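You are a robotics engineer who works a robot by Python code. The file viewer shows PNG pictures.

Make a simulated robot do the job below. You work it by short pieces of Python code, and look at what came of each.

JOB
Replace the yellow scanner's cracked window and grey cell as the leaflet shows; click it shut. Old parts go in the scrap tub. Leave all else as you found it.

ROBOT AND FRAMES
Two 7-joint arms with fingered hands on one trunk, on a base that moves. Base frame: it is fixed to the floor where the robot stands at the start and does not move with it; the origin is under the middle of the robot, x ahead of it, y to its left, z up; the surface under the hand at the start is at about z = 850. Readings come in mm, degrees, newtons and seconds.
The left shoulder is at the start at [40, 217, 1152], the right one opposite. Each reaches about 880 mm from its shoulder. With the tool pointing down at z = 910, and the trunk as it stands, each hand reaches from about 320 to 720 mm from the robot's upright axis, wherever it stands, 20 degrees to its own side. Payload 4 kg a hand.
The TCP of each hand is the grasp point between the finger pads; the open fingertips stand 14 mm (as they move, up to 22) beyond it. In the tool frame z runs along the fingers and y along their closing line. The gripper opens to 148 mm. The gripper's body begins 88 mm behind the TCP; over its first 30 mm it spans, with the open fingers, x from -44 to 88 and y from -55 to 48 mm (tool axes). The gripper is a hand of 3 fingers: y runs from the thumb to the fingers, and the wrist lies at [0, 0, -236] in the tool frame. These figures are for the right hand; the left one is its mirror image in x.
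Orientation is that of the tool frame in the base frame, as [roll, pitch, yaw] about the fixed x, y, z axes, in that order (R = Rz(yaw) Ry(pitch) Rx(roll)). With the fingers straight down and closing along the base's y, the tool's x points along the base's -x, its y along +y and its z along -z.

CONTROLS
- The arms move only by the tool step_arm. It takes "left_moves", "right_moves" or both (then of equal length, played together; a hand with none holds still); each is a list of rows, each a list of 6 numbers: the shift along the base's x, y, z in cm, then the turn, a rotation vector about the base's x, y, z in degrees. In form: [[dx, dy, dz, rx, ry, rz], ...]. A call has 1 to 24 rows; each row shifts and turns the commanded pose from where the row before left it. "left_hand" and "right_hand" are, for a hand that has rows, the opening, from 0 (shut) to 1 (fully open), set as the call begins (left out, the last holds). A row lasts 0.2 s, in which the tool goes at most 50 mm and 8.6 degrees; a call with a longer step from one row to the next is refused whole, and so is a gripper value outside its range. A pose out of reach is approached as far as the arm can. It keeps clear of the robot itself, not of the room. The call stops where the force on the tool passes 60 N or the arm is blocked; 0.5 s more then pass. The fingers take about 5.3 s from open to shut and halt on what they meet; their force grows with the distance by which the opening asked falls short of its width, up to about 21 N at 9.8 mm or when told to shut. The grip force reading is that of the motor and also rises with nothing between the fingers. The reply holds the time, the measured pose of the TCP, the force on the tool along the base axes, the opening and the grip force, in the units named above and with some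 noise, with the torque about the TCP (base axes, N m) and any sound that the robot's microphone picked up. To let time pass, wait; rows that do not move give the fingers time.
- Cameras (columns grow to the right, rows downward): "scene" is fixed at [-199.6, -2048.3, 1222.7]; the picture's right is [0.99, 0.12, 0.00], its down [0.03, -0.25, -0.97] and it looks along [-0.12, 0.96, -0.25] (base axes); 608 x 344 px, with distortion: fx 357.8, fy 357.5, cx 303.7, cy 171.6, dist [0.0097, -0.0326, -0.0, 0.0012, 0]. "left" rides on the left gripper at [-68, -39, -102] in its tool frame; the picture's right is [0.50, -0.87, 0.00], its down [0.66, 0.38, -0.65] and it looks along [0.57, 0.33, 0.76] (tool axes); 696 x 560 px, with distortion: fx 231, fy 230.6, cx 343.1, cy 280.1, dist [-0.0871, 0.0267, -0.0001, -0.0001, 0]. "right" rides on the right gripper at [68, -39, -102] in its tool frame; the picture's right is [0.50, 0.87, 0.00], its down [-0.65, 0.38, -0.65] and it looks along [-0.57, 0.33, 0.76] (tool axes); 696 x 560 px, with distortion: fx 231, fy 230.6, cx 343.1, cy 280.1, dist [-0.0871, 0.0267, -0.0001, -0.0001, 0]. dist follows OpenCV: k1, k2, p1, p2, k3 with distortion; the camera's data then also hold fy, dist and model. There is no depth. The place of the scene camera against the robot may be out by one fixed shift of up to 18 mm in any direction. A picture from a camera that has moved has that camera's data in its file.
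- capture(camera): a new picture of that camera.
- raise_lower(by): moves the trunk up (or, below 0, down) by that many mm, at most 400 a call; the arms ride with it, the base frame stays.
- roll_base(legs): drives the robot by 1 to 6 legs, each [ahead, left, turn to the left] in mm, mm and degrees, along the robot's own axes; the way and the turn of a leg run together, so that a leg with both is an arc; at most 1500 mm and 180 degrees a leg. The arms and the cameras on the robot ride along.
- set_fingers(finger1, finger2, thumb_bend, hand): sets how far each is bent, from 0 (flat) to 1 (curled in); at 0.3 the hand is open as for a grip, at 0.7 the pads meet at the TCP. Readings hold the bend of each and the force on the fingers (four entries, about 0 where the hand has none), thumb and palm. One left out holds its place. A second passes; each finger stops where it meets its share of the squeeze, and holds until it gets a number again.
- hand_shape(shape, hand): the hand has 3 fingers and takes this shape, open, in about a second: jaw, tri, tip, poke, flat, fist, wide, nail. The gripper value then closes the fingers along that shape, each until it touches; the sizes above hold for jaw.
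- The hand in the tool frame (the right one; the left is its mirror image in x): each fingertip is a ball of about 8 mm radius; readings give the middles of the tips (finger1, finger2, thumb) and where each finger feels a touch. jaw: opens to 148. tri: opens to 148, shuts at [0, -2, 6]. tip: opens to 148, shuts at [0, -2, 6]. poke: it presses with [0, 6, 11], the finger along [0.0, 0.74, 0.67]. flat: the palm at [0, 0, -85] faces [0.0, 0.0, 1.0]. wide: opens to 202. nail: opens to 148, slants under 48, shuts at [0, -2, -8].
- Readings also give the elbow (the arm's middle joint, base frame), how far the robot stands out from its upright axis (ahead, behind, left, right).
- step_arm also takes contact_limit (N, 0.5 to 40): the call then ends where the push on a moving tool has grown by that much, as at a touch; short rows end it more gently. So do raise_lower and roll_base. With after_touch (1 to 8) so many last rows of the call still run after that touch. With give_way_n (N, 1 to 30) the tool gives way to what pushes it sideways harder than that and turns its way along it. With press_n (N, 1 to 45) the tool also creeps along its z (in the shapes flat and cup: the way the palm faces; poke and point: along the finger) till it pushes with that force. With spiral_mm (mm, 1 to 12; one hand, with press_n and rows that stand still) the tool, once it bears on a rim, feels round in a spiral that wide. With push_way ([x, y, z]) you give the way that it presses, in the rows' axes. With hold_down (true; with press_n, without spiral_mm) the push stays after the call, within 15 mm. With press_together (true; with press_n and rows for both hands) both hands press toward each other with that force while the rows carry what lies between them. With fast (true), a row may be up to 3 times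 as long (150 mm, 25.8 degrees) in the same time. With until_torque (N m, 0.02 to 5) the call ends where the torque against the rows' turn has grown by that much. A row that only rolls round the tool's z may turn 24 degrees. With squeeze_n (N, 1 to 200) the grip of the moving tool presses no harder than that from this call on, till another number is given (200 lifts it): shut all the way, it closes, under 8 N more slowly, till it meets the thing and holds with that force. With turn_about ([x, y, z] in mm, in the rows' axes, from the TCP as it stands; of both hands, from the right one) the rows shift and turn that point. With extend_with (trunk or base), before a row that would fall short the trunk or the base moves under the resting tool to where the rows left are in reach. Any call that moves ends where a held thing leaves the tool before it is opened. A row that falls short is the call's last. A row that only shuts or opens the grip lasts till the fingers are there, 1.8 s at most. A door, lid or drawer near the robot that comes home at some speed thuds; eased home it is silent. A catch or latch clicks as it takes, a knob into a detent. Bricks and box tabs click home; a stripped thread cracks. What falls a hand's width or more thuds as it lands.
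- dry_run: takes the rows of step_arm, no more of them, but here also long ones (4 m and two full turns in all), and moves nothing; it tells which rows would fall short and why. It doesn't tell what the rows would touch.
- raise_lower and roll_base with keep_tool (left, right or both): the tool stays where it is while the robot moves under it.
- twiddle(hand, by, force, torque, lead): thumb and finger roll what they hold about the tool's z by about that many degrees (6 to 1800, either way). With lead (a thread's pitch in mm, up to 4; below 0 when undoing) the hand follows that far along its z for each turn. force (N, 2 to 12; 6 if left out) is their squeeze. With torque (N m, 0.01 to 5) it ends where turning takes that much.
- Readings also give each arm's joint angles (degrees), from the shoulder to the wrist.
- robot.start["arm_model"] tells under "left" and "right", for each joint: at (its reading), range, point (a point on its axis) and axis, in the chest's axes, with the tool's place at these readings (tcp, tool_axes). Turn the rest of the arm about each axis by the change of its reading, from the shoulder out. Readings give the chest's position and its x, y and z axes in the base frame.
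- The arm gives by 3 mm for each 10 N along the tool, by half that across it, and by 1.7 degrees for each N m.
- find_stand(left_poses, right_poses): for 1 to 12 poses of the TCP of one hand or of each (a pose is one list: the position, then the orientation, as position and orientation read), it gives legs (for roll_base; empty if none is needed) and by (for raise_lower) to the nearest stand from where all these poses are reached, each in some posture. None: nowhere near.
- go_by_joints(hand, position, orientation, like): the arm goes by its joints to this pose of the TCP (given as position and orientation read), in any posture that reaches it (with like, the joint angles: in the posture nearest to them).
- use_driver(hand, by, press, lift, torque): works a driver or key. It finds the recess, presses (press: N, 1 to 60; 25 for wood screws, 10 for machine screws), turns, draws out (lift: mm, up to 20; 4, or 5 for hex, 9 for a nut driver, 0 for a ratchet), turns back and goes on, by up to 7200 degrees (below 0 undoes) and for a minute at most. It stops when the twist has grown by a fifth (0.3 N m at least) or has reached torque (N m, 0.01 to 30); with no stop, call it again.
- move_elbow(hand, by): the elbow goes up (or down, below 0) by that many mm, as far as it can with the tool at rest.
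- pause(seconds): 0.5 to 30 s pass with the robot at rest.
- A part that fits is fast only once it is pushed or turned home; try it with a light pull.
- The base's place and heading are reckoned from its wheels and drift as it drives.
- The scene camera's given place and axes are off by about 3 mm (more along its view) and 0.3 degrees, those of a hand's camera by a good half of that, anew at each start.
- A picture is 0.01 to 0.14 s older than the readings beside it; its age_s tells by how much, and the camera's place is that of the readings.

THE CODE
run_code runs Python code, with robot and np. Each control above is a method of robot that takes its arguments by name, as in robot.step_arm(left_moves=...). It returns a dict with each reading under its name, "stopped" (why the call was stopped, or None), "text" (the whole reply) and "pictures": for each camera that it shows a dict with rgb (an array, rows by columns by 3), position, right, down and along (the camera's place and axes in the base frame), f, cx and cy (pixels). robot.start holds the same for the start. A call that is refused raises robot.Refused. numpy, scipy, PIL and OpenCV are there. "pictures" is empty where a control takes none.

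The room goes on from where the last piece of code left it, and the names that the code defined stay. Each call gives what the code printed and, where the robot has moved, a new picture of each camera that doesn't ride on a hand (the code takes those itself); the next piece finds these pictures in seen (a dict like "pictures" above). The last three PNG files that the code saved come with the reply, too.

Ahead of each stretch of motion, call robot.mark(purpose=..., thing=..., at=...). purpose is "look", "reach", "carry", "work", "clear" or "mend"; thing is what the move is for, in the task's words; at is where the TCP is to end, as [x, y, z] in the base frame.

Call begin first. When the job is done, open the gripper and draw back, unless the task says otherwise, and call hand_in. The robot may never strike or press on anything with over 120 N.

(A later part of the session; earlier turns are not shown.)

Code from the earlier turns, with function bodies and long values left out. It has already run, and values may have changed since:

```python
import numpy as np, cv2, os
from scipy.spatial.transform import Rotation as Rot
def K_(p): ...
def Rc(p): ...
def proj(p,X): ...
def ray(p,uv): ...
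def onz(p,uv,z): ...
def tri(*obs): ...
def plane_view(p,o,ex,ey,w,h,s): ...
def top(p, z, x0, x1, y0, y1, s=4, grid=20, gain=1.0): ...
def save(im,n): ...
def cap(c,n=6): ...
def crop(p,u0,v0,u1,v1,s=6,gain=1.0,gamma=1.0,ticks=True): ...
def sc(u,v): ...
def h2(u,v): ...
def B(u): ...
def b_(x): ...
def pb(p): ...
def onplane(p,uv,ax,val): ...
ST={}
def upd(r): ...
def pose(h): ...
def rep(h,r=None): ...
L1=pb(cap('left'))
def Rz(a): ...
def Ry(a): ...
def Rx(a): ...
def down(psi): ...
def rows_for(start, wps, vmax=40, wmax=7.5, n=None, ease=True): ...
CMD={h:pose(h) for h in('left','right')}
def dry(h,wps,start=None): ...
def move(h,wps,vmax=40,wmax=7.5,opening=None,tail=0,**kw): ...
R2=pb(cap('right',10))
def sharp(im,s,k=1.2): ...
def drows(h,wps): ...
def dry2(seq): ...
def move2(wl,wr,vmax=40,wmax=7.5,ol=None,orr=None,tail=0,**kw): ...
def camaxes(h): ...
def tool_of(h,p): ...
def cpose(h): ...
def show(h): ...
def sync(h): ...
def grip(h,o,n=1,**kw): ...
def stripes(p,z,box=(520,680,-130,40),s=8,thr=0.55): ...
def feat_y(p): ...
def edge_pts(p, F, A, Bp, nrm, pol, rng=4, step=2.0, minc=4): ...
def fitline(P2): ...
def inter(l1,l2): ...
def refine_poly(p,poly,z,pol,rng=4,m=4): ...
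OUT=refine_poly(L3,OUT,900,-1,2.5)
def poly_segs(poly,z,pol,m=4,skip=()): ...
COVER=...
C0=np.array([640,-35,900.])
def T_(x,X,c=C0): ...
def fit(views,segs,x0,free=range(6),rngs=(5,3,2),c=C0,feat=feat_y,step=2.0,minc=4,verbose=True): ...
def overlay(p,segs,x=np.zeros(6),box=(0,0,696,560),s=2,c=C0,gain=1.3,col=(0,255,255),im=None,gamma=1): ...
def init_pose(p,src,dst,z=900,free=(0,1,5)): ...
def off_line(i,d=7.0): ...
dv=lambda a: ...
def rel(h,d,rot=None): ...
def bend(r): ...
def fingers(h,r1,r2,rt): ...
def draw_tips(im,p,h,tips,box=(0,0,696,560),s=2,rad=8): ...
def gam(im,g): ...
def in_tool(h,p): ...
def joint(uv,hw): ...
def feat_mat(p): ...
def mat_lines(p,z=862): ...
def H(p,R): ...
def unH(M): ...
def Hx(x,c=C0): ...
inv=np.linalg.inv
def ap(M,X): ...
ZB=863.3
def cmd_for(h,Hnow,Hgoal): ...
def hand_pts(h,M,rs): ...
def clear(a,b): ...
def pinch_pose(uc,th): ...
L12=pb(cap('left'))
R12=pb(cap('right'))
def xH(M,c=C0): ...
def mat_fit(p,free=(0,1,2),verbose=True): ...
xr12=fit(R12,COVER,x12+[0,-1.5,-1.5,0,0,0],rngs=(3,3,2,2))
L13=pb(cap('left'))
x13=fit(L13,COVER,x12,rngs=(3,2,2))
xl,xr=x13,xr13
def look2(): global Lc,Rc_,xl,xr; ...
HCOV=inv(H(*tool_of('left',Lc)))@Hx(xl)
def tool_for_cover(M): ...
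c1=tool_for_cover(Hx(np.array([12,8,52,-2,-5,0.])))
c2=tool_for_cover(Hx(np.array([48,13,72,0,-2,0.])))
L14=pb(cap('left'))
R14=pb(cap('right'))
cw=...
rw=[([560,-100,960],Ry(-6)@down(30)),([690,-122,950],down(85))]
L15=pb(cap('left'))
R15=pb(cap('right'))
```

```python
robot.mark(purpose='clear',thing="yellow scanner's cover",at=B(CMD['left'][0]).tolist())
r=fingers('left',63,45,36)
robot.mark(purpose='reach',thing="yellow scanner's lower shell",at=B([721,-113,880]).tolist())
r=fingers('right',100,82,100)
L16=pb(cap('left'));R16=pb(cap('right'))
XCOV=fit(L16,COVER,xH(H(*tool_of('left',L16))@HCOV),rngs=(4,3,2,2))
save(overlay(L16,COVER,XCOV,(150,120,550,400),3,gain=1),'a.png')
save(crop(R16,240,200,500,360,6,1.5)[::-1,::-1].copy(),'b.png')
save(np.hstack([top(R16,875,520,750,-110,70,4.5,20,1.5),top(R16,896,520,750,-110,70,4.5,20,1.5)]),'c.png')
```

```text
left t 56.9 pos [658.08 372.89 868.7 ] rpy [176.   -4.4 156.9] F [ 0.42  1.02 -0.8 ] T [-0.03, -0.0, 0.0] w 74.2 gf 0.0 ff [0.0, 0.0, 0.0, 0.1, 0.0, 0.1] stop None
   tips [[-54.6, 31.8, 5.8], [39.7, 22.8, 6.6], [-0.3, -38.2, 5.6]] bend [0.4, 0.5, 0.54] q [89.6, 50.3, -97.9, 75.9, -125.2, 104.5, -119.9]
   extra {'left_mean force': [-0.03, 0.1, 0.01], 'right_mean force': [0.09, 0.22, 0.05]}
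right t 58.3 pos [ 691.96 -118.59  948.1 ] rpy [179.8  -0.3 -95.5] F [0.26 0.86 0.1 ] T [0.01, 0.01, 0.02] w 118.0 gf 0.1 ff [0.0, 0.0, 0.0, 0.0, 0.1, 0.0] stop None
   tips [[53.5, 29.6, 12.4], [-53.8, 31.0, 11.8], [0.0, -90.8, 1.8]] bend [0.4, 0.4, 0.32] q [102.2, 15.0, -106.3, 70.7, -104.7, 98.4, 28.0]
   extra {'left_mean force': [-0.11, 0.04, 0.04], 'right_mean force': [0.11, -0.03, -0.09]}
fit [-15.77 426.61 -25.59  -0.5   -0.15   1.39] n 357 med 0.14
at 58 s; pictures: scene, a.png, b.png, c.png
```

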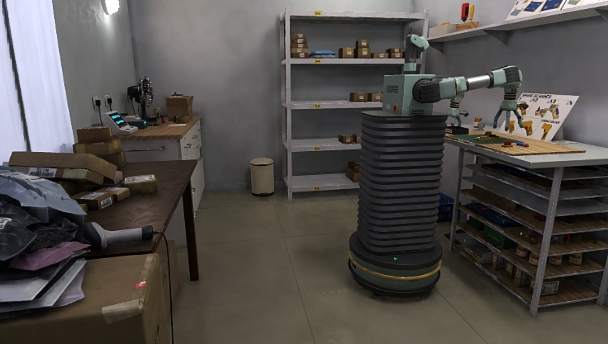

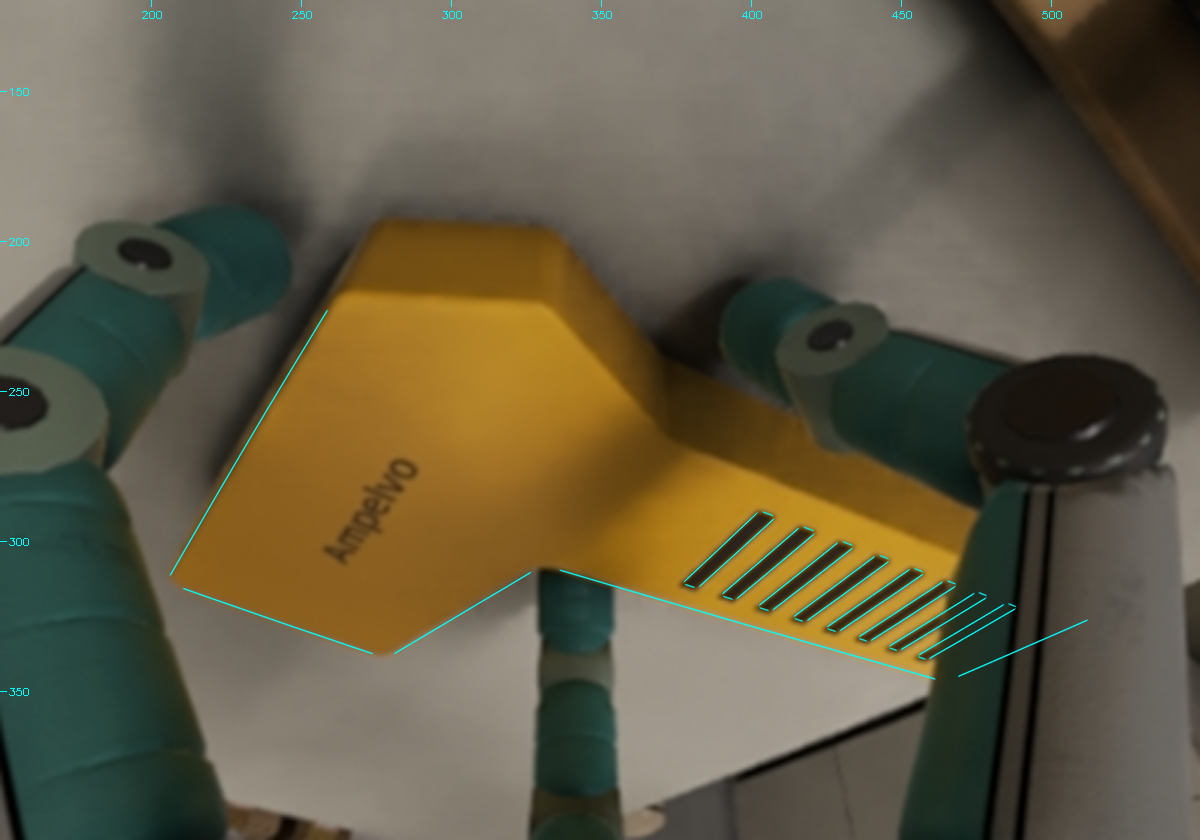

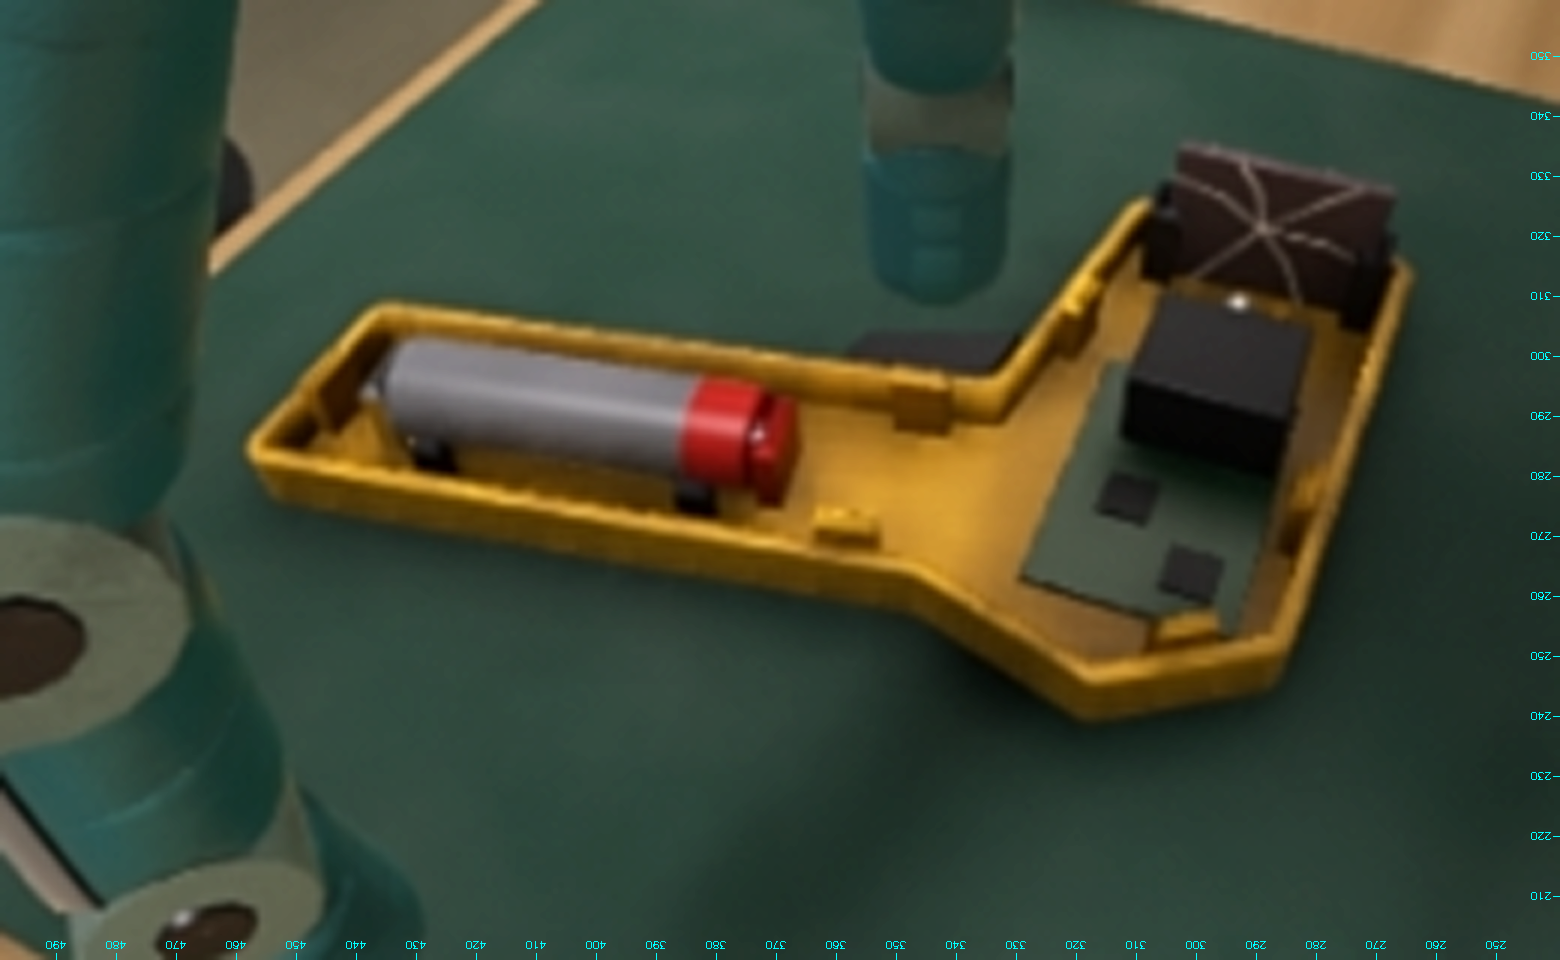

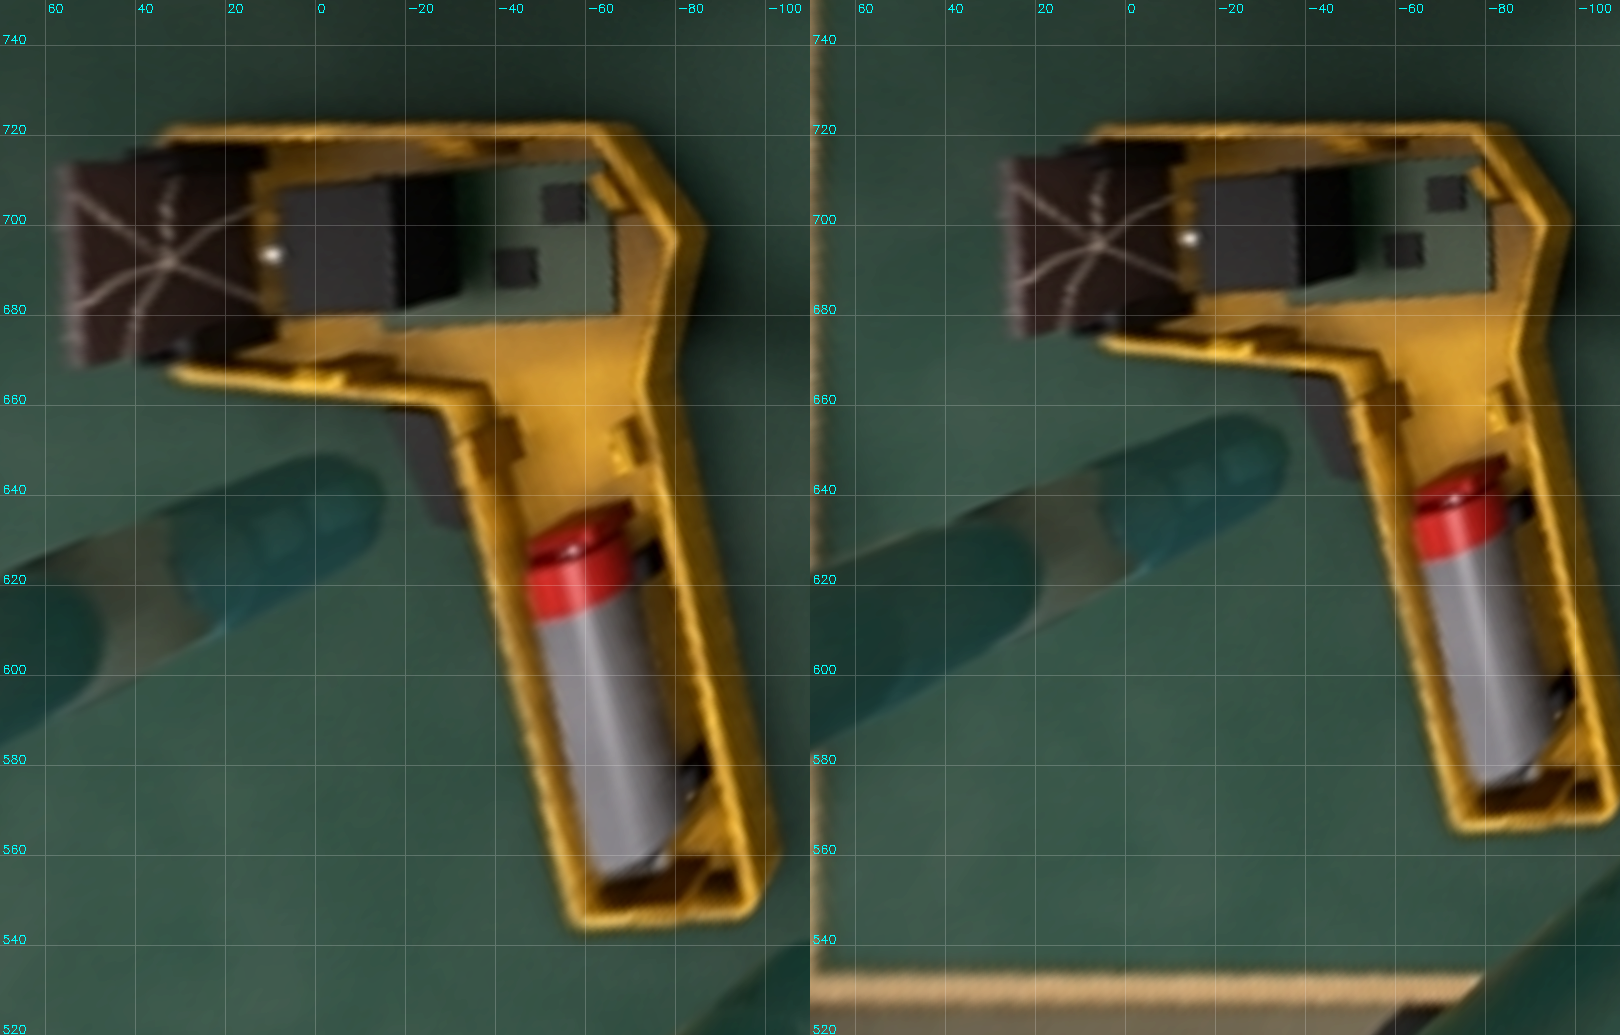

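```python
def in_model(p,x,c=C0):
    M=inv(Hx(x,c)); q=dict(p); q['position']=ap(M,p['position'])
    for k in('right','down','along'): q[k]=M[:3,:3]@p[k]
    return q
def line_from(p,i,z,t0=.08,t1=.92,rng=5):
    A=np.r_[OUT[i],z];Bp=np.r_[OUT[(i+1)%8],z]; d=(Bp-A)/np.linalg.norm(Bp-A)
    e=edge_pts(p,feat_y(p),A+(Bp-A)*t0,A+(Bp-A)*t1,np.array([d[1],-d[0],0]),-1,rng,1.0)
    return fitline([onz(p,q[1],z)[:2] for q in e])
Ls=[(OUT[i],(OUT[(i+1)%8]-OUT[i])/np.linalg.norm(OUT[(i+1)%8]-OUT[i])) for i in range(8)]
Ls[4]=line_from(in_model(R12,xr12),4,899.7); Ls[5]=line_from(in_model(L13,x13),5,ZB+.3,.2,.85,3); Ls[6]=line_from(in_model(L13,x13),6,ZB+.3,.15,.85,3)
OUT=np.array([inter(Ls[i-1],Ls[i]) for i in range(8)]); print(OUT)
ZR=874.4
def shell_segs(p,x):
    cm=ap(inv(Hx(x)),p['position']); S=[]
    for A,Bp,n,pol in poly_segs(OUT,ZR,-1):
        if (cm-A)@n>0: A=A*[1,1,0]+[0,0,ZB+.3];Bp=Bp*[1,1,0]+[0,0,ZB+.3]
        S.append((A,Bp,n,pol))
    return S
def shell_fit(p,x0,free=(0,1,2,5),rngs=(4,2.5,2)): return fit(p,shell_segs(p,x0),x0,free,rngs,minc=8)
xs16=shell_fit(R16,np.array([0,-6,0,0,0,3.]));xs14=shell_fit(R14,np.array([-1,-5,0,0,0,3.]));
shell_fit(R16,xs16,range(6));mat_fit(R16,range(6));mat_fit(R14,range(6))
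M16=in_model(R16,xs16);M14=in_model(R14,xs14)
def px(u,v,box,s,flip=True):
    if flip: return np.array([box[2]-u/s-.5,box[3]-v/s-.5])
    return np.array([box[0]+u/s-.5,box[1]+v/s-.5])
save(crop(R14,230,120,360,330,6,1.8)[::-1,::-1].copy(),'a.png')
for q in[(1180,148),(1392,192),(1180,275),(1340,310)]:
    print([onplane(M16,px(*q,(240,200,500,360),6),1,v) for v in(27,30,33)])
save(np.hstack([top(M14,876,520,750,-110,70,4.5,20,1.5),top(M16,876,520,750,-110,70,4.5,20,1.5)]),'c.png')
```

```text
[[726.99  38.  ]
 [670.42  38.08]
 [660.24 -22.74]
 [542.32 -43.01]
 [542.24 -85.1 ]
 [662.72 -67.12]
 [694.64 -76.93]
 [721.14 -60.27]]
fit [ 0.27 -7.97  1.15  0.    0.    3.88] n 222 med 0.13
fit [ 0.12 -6.7  -0.41  0.    0.    4.11] n 155 med 0.08
fit [ 0.38 -8.04  0.82  0.94  0.22  3.89] n 222 med 0.08
mat [ 1.09 -5.6   1.72 -0.12  0.04  0.12] [110, 94, 134, 144] 0.06
mat [-2.04 -3.21 -0.27 -0.02  0.04  0.26] [82, 116, 100, 50] 0.06
[array([679.3 ,  27.  , 895.64]), array([678.83,  30.  , 893.49]), array([678.36,  33.  , 891.34])]
[array([718.37,  27.  , 896.29]), array([718.45,  30.  , 894.15]), array([718.52,  33.  , 892.01])]
[array([683.07,  27.  , 865.71]), array([682.65,  30.  , 863.14]), array([682.24,  33.  , 860.57])]
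[array([715.17,  27.  , 866.61]), array([715.2 ,  30.  , 864.05]), array([715.24,  33.  , 861.49])]
at 58 s; pictures: a.png, c.png
```

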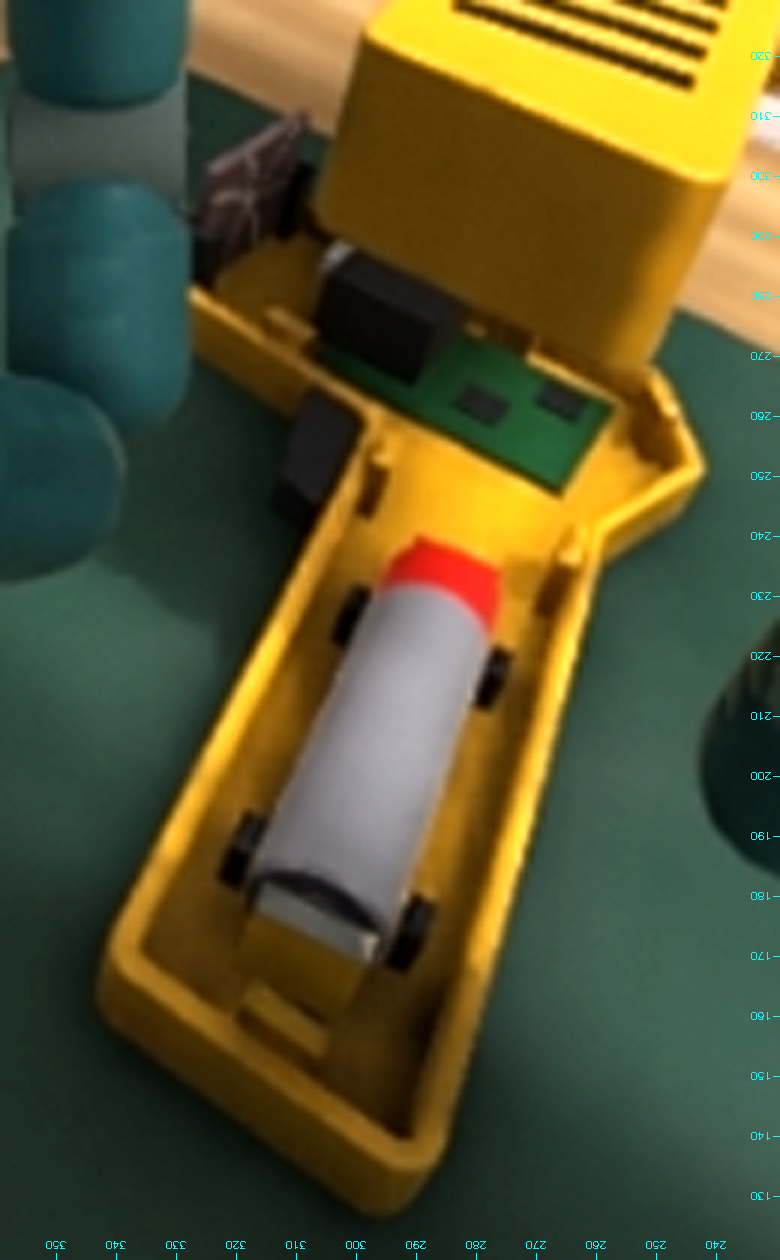

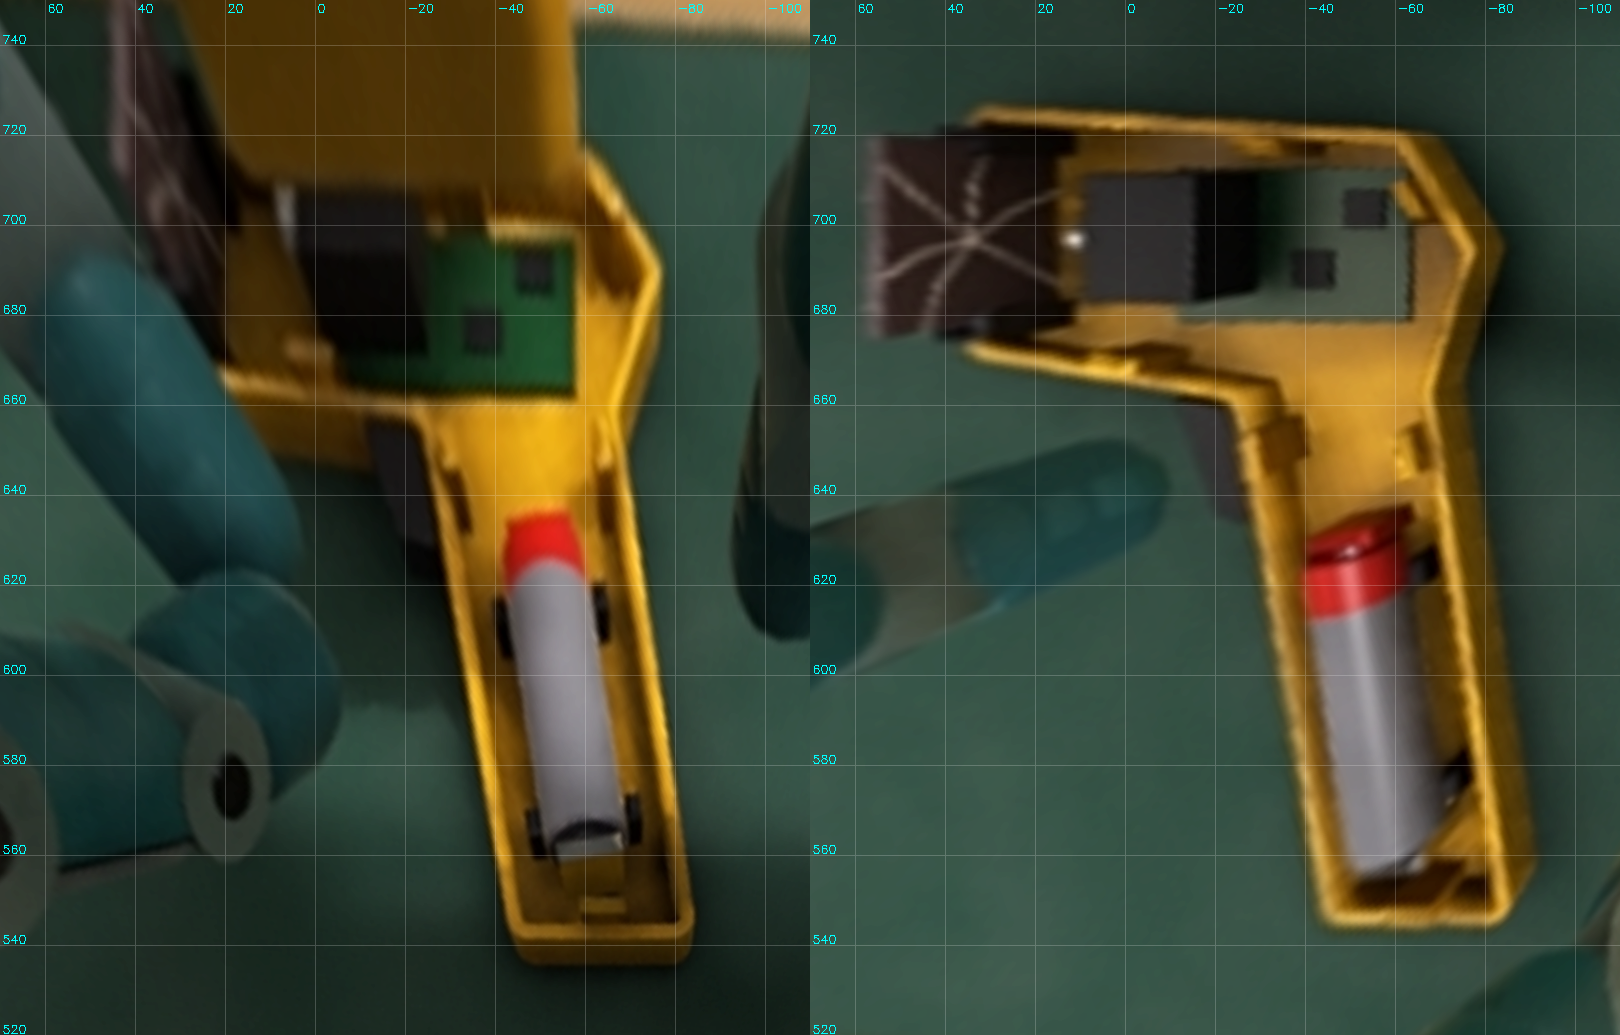

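```python
print(tri((M14,px(301,117,(230,120,360,330),6)),(M16,px(1392,190,(240,200,500,360),6))))
HS=Hx(xs16); YAW=xs16[5]
WIN=np.array([698.7,28.5,896.]); CELL=np.array([593.5,-56,876.])
pp=ap(HS,[668,-46,865.8]); Rp=down(125+YAW-30)
PRESS=(pp+[0,0,8]-Rp@np.array([-71,41,6.]),Rp); print(PRESS[0])
Rw=down(180+YAW); GW=(ap(HS,WIN-[0,0,7])-Rw@np.array([0,-2.7,6]),Rw)
Rcell=Rz(9.1+YAW)@Ry(-12)@down(180); GCELL=(ap(HS,CELL)-Rcell@np.array([0,-11,6]),Rcell)
hp=hand_pts('right',H(*PRESS),(82,82,82))
print(clear(hand_pts('left',H(*GW),(20,20,20)),hp));print(clear(hand_pts('left',H(*GCELL),(10,10,30)),hp))
p0=CMD['left'][0]
lw=[(p0+[0,0,45],down(-20)),([665,290,965],down(50))]
lw2=[([680,110,965],down(150)),(GW[0]+[0,0,40],Rw)]
dry2([(lw[0],None),(lw[1],(PRESS[0]+[0,0,10],Rp)),(lw2[0],PRESS),(lw2[1],None),(GW,None),(lw2[1],None),(([596,206,940],Rw),None),(([596,206,885],Rw),None),((GCELL[0]+[0,0,60],Rcell),None),(GCELL,None)])
```

```text
(array([718.22,  28.59, 894.87]), [array([0.1, 0.4]), array([ 0.2, -0.5])])
[ 720.42 -115.86  880.95]
[(16.7, 'wrist', 'wrist'), (35.1, 'f1', 'f2'), (40.8, 'palm', 'wrist'), (48.7, 'palm', 'palm')]
[(29.4, 'f2', 'f2'), (49.1, 'f2', 'palm'), (49.8, 'wrist', 'wrist'), (57.8, 'palm', 'palm')]
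every row is in reach
left fingertips at the last pose, as now bent (base frame): [[564.0, 46.0, 867.0], [639.0, 100.0, 886.0], [575.0, 133.0, 878.0]]
right fingertips at the last pose, as now bent (base frame): [[717.0, 42.0, 867.0], [671.0, 138.0, 867.0], [805.0, 142.0, 877.0]]
at 58 s; pictures: scene
```

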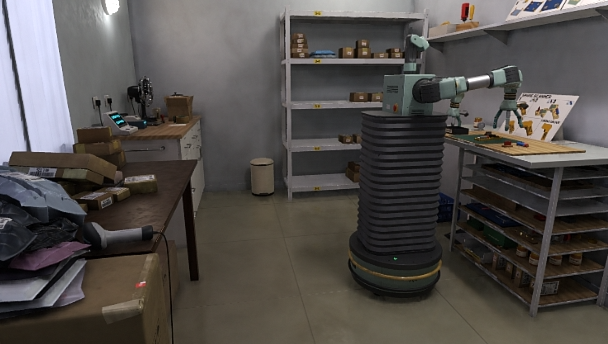

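```python
robot.mark(purpose='reach',thing='cracked window',at=B(GW[0]).tolist())
r=move2(lw,[(PRESS[0]+[0,0,50],Rp)],vmax=25)
r=move2(lw2,[(PRESS[0]+[0,0,14],Rp)],vmax=30,ol=0.17)
L17=pb(cap('left'));R17=pb(cap('right'))
xs17=shell_fit(R17,xs16); xl17=shell_fit(L17,xs16+[0,3,0,0,0,0])
print('R tips in model',ap(inv(Hx(xs17))@H(*tool_of('right',R17)),ST['right_fingertips']))
print('L tips in model',ap(inv(Hx(xl17))@H(*tool_of('left',L17)),ST['left_fingertips']))
def box_segs(lo,hi):
    S=[];lo=np.array(lo,float);hi=np.array(hi,float)
    for ax in range(3):
        o=[i for i in range(3) if i!=ax]
        for a in(lo,hi):
            for b in(lo,hi):
                A=lo.copy();A[o[0]]=a[o[0]];A[o[1]]=b[o[1]];Bq=A.copy();Bq[ax]=hi[ax];S.append((A,Bq,None,0))
    return S
WB=box_segs([678.7,27.5,865.8],[718.7,30.5,895.5])
save(overlay(L17,shell_segs(L17,xl17)+WB,xl17,(220,150,500,370),5,gain=1.6),'a.png')
save(crop(L17,220,150,500,370,5,1.8,.8),'b.png')
save(overlay(R17,shell_segs(R17,xs17)+WB,xs17,(200,220,500,440),5,gain=1.6)[::-1,::-1].copy(),'c.png')
```

```text
left t 61.4 pos [665.61 289.44 964.9 ] rpy [-179.8    0.1 -130. ] F [-0.67  0.2   0.7 ] T [0.02, -0.01, 0.0] w 73.6 gf 0.0 ff [0.0, 0.0, 0.1, 0.1, 0.0, 0.0] stop None
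   tips [[-54.6, 31.8, 5.8], [39.7, 22.8, 6.6], [-0.3, -38.2, 5.6]] bend [0.4, 0.5, 0.54] q [93.7, 46.8, -86.0, 82.0, -129.0, 119.0, -44.5]
   extra {"left joints allow a turn about the tool's z of": [130.0, -230.0], "right joints allow a turn about the tool's z of": [170.0, -180.0]}
right t 61.4 pos [ 721.02 -111.79  929.4 ] rpy [179.7   0.1 -81.7] F [0.24 1.81 0.7 ] T [-0.03, 0.02, 0.02] w 147.1 gf 0.1 ff [0.1, 0.0, 0.1, 0.1, 0.0, 0.0] stop None
   tips [[81.0, 47.3, -0.2], [-70.9, 41.2, 5.6], [0.4, -93.5, -0.3]] bend [0.2, 0.3, 0.15] q [99.6, 10.1, -107.9, 58.8, -103.0, 97.6, 7.5]
   extra {"left joints allow a turn about the tool's z of": [130.0, -230.0], "right joints allow a turn about the tool's z of": [170.0, -180.0]}
left t 66.4 pos [692.61  22.38 935.4 ] rpy [180.    0.4   3.9] F [-0.06 -0.19 -0.8 ] T [-0.01, 0.03, 0.0] w 25.5 gf 0.1 ff [0.1, 0.1, 0.0, 0.0, 0.0, 0.0] stop None
   tips [[-17.8, 10.1, 6.1], [18.4, 9.4, 5.9], [0.1, -21.7, 7.3]] bend [0.63, 0.63, 0.63] q [86.0, 12.6, -76.5, 68.5, -142.2, 125.0, 105.1]
   extra {"left joints allow a turn about the tool's z of": [290.0, -80.0], "right joints allow a turn about the tool's z of": [170.0, -180.0]}
right t 66.4 pos [ 721.59 -115.41  893.7 ] rpy [179.7   0.1 -81.7] F [0.5  0.27 0.5 ] T [-0.01, -0.01, 0.04] w 147.1 gf 0.1 ff [0.0, 0.0, 0.1, 0.1, 0.1, 0.0] stop None
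   tips [[81.0, 47.3, -0.2], [-70.9, 41.2, 5.6], [0.4, -93.5, -0.3]] bend [0.2, 0.3, 0.15] q [96.3, 10.4, -107.8, 59.1, -104.3, 94.5, 9.4]
   extra {"left joints allow a turn about the tool's z of": [290.0, -80.0], "right joints allow a turn about the tool's z of": [170.0, -180.0]}
fit [ 1.57 -6.67  1.76  0.    0.    3.9 ] n 216 med 0.09
fit [ 0.81 -6.93  0.17  0.    0.    4.08] n 206 med 0.3
R tips in model [[ 674.11 -196.75  892.27]
 [ 668.48  -44.81  886.93]
 [ 808.29 -105.56  891.86]]
L tips in model [[679.32  15.17 930.71]
 [715.52  15.73 930.69]
 [697.34  46.9  929.35]]
at 66 s; pictures: scene, a.png, b.png, c.png
```

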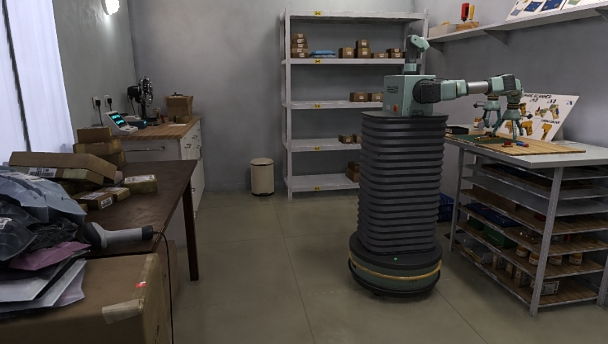

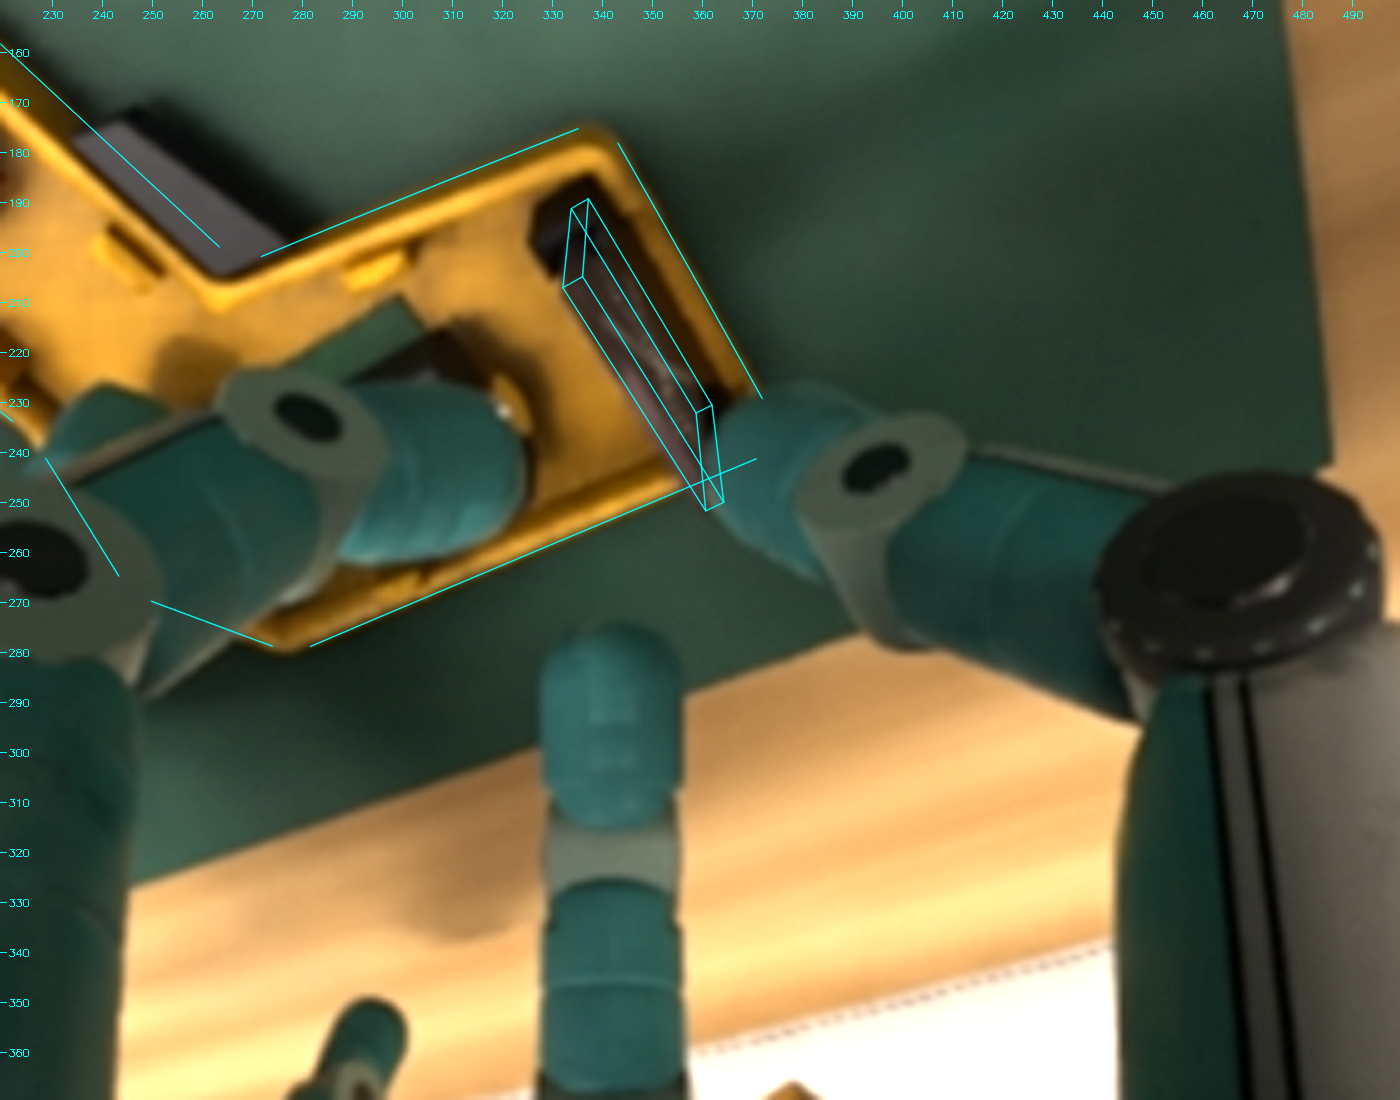

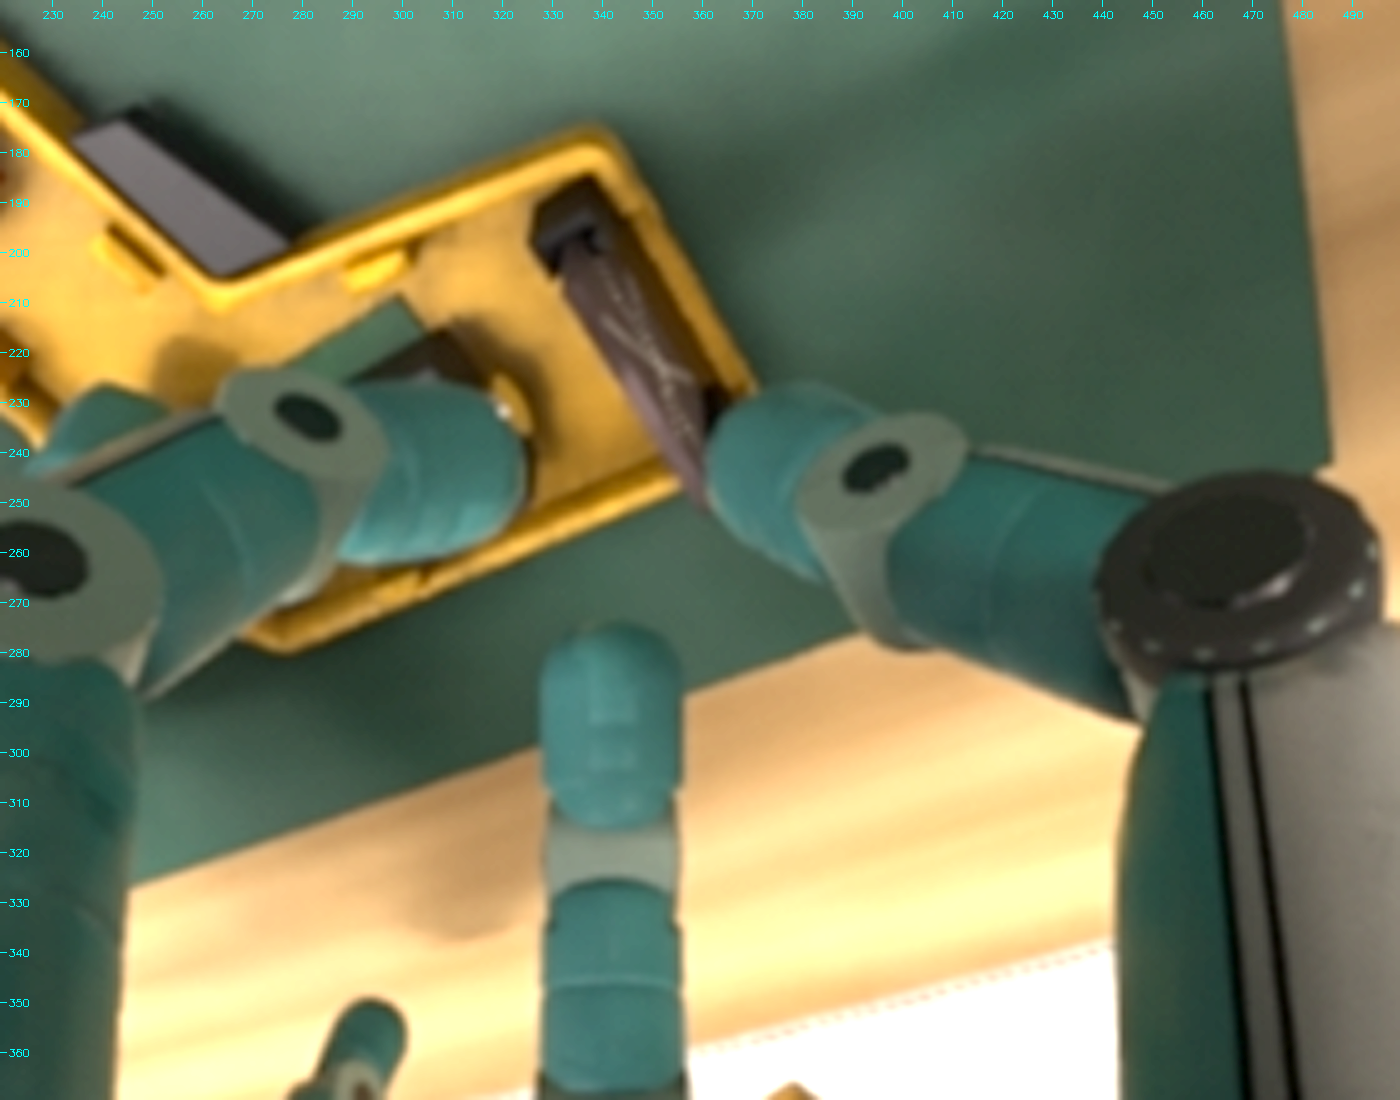

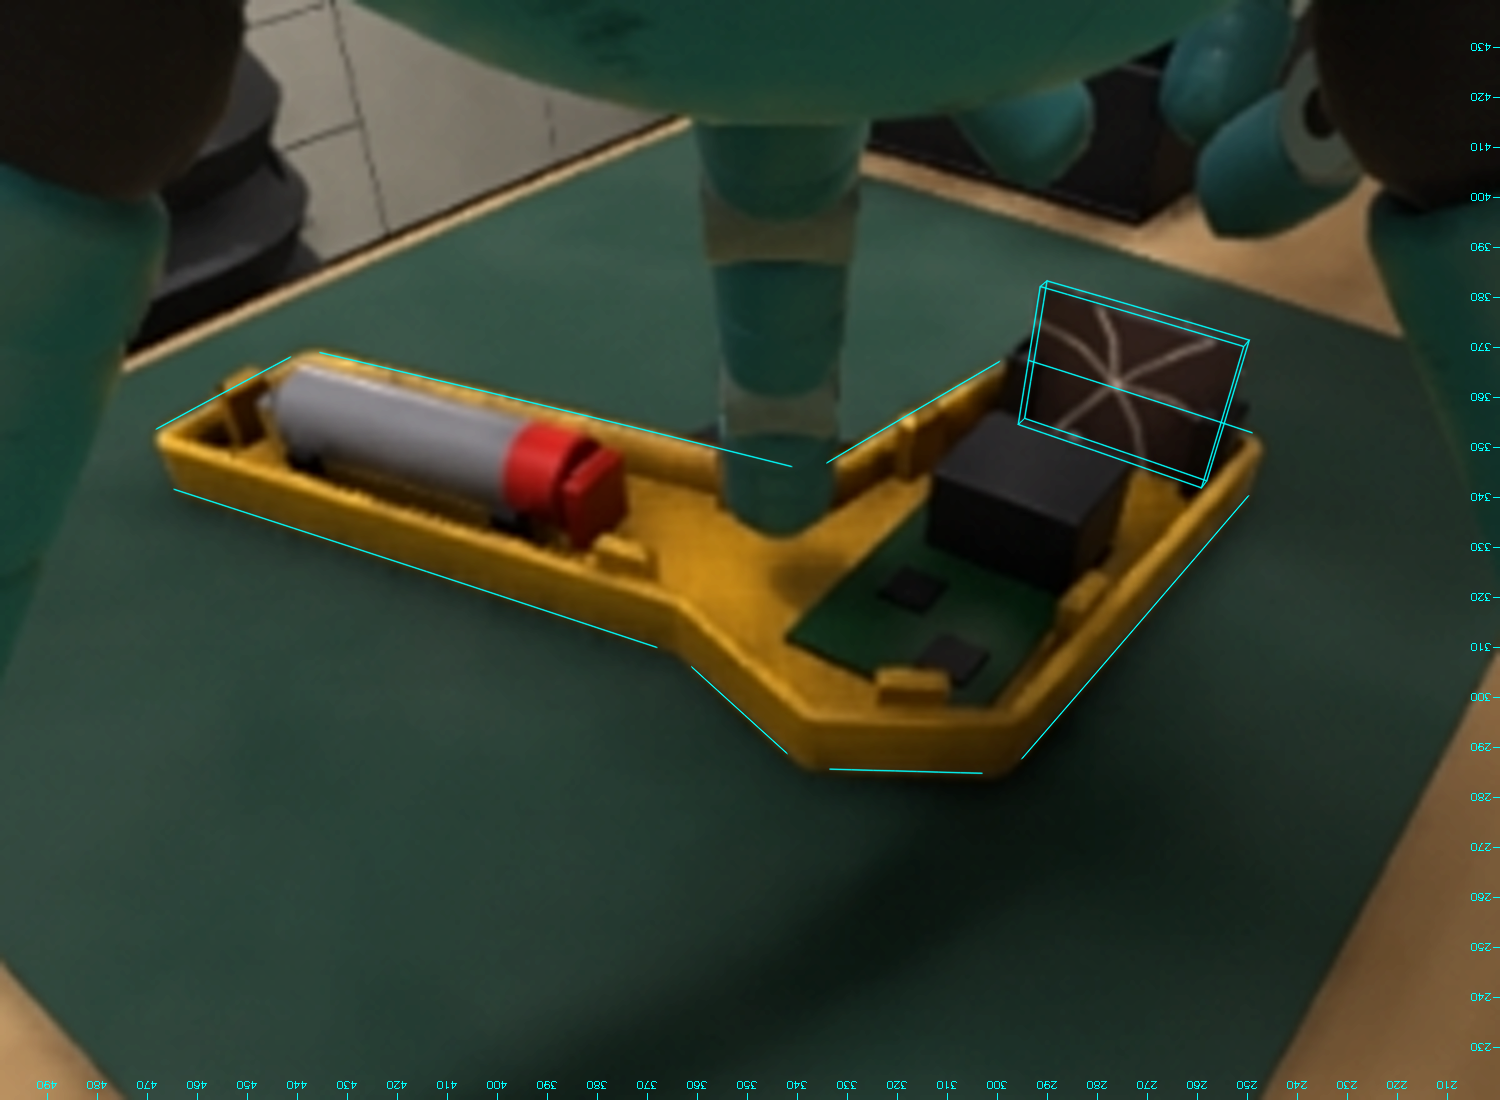

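```python
robot.mark(purpose='work',thing="yellow scanner's lower shell",at=B(PRESS[0]).tolist())
r=move('right',[rel('right',[0,0,-20])],vmax=2.5,contact_limit=9,tail=2)
Hg=Hx(xl17)@H([698.7,26.1,895],down(180)); tg=cmd_for('left',H(*tool_of('left',L17)),Hg)
robot.mark(purpose='reach',thing='cracked window',at=B(tg[0]).tolist())
r=move('left',[(tg[0]+[0,0,18],tg[1]),tg],vmax=10,contact_limit=3)
def both(box_l=(220,150,500,370),box_r=(200,220,500,440),extra=[]):
    global Lc,Rc_,xsl,xsr
    Lc=pb(cap('left'));Rc_=pb(cap('right'))
    try:
        xsr=shell_fit(Rc_,xsr); xsl=shell_fit(Lc,xsl)
    except Exception as e: print('fit',e)
    print('R tips in model',ap(inv(Hx(xsr))@H(*tool_of('right',Rc_)),ST['right_fingertips']))
    print('L tips in model',ap(inv(Hx(xsl))@H(*tool_of('left',Lc)),ST['left_fingertips']))
    save(overlay(Lc,shell_segs(Lc,xsl)+extra,xsl,box_l,4,gain=1.6),'a.png')
    save(overlay(Rc_,extra,xsr,box_r,4,gain=1.8)[::-1,::-1].copy(),'b.png')
xsl,xsr=xl17,xs17
both(extra=WB)
```

```text
right t 69.1 pos [ 720.2  -113.11  877.2 ] rpy [179.3   1.  -81.9] F [-1.52  0.15  7.2 ] T [0.44, 0.34, -0.01] w 147.0 gf 3.1 ff [0.0, 6.6, 0.1, 0.0, 0.0, 0.0] stop None
   tips [[81.0, 47.3, -0.2], [-70.9, 41.2, 5.6], [0.4, -93.5, -0.3]] bend [0.2, 0.3, 0.14] q [94.3, 10.2, -107.5, 57.9, -104.0, 93.1, 9.1]
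   extra {'left_mean force': [0.01, 0.08, -0.01], 'right_mean force': [0.24, -0.21, 6.59], 'right_touch': [None, [-71.9, 40.0, 12.1], None], "right joints allow a turn about the tool's z of": [170.0, -180.0]}
left t 71.4 pos [697.02  24.17 896.2 ] rpy [179.9   0.    4.2] F [ 0.58  0.87 -0.6 ] T [-0.02, -0.01, -0.03] w 25.5 gf 0.0 ff [0.0, 0.0, 0.0, 0.0, 0.0, 0.0] stop None
   tips [[-17.8, 10.1, 6.1], [18.4, 9.4, 5.9], [0.1, -21.7, 7.3]] bend [0.63, 0.63, 0.63] q [82.5, 12.7, -78.3, 68.0, -141.0, 118.6, 108.4]
   extra {'right_touch': [None, [-71.0, 41.3, 12.1], None], "left joints allow a turn about the tool's z of": [290.0, -70.0]}
fit [ 1.52 -8.46  1.84  0.    0.    4.03] n 200 med 0.11
fit [-0.94 -5.53  0.8   0.    0.    3.8 ] n 155 med 0.13
R tips in model [[ 673.31 -195.35  874.46]
 [ 667.96  -43.41  869.87]
 [ 807.75 -104.54  874.64]]
L tips in model [[683.61  15.42 889.23]
 [719.8   16.45 889.46]
 [701.23  47.38 887.99]]
at 71 s; pictures: scene, a.png, b.png
```

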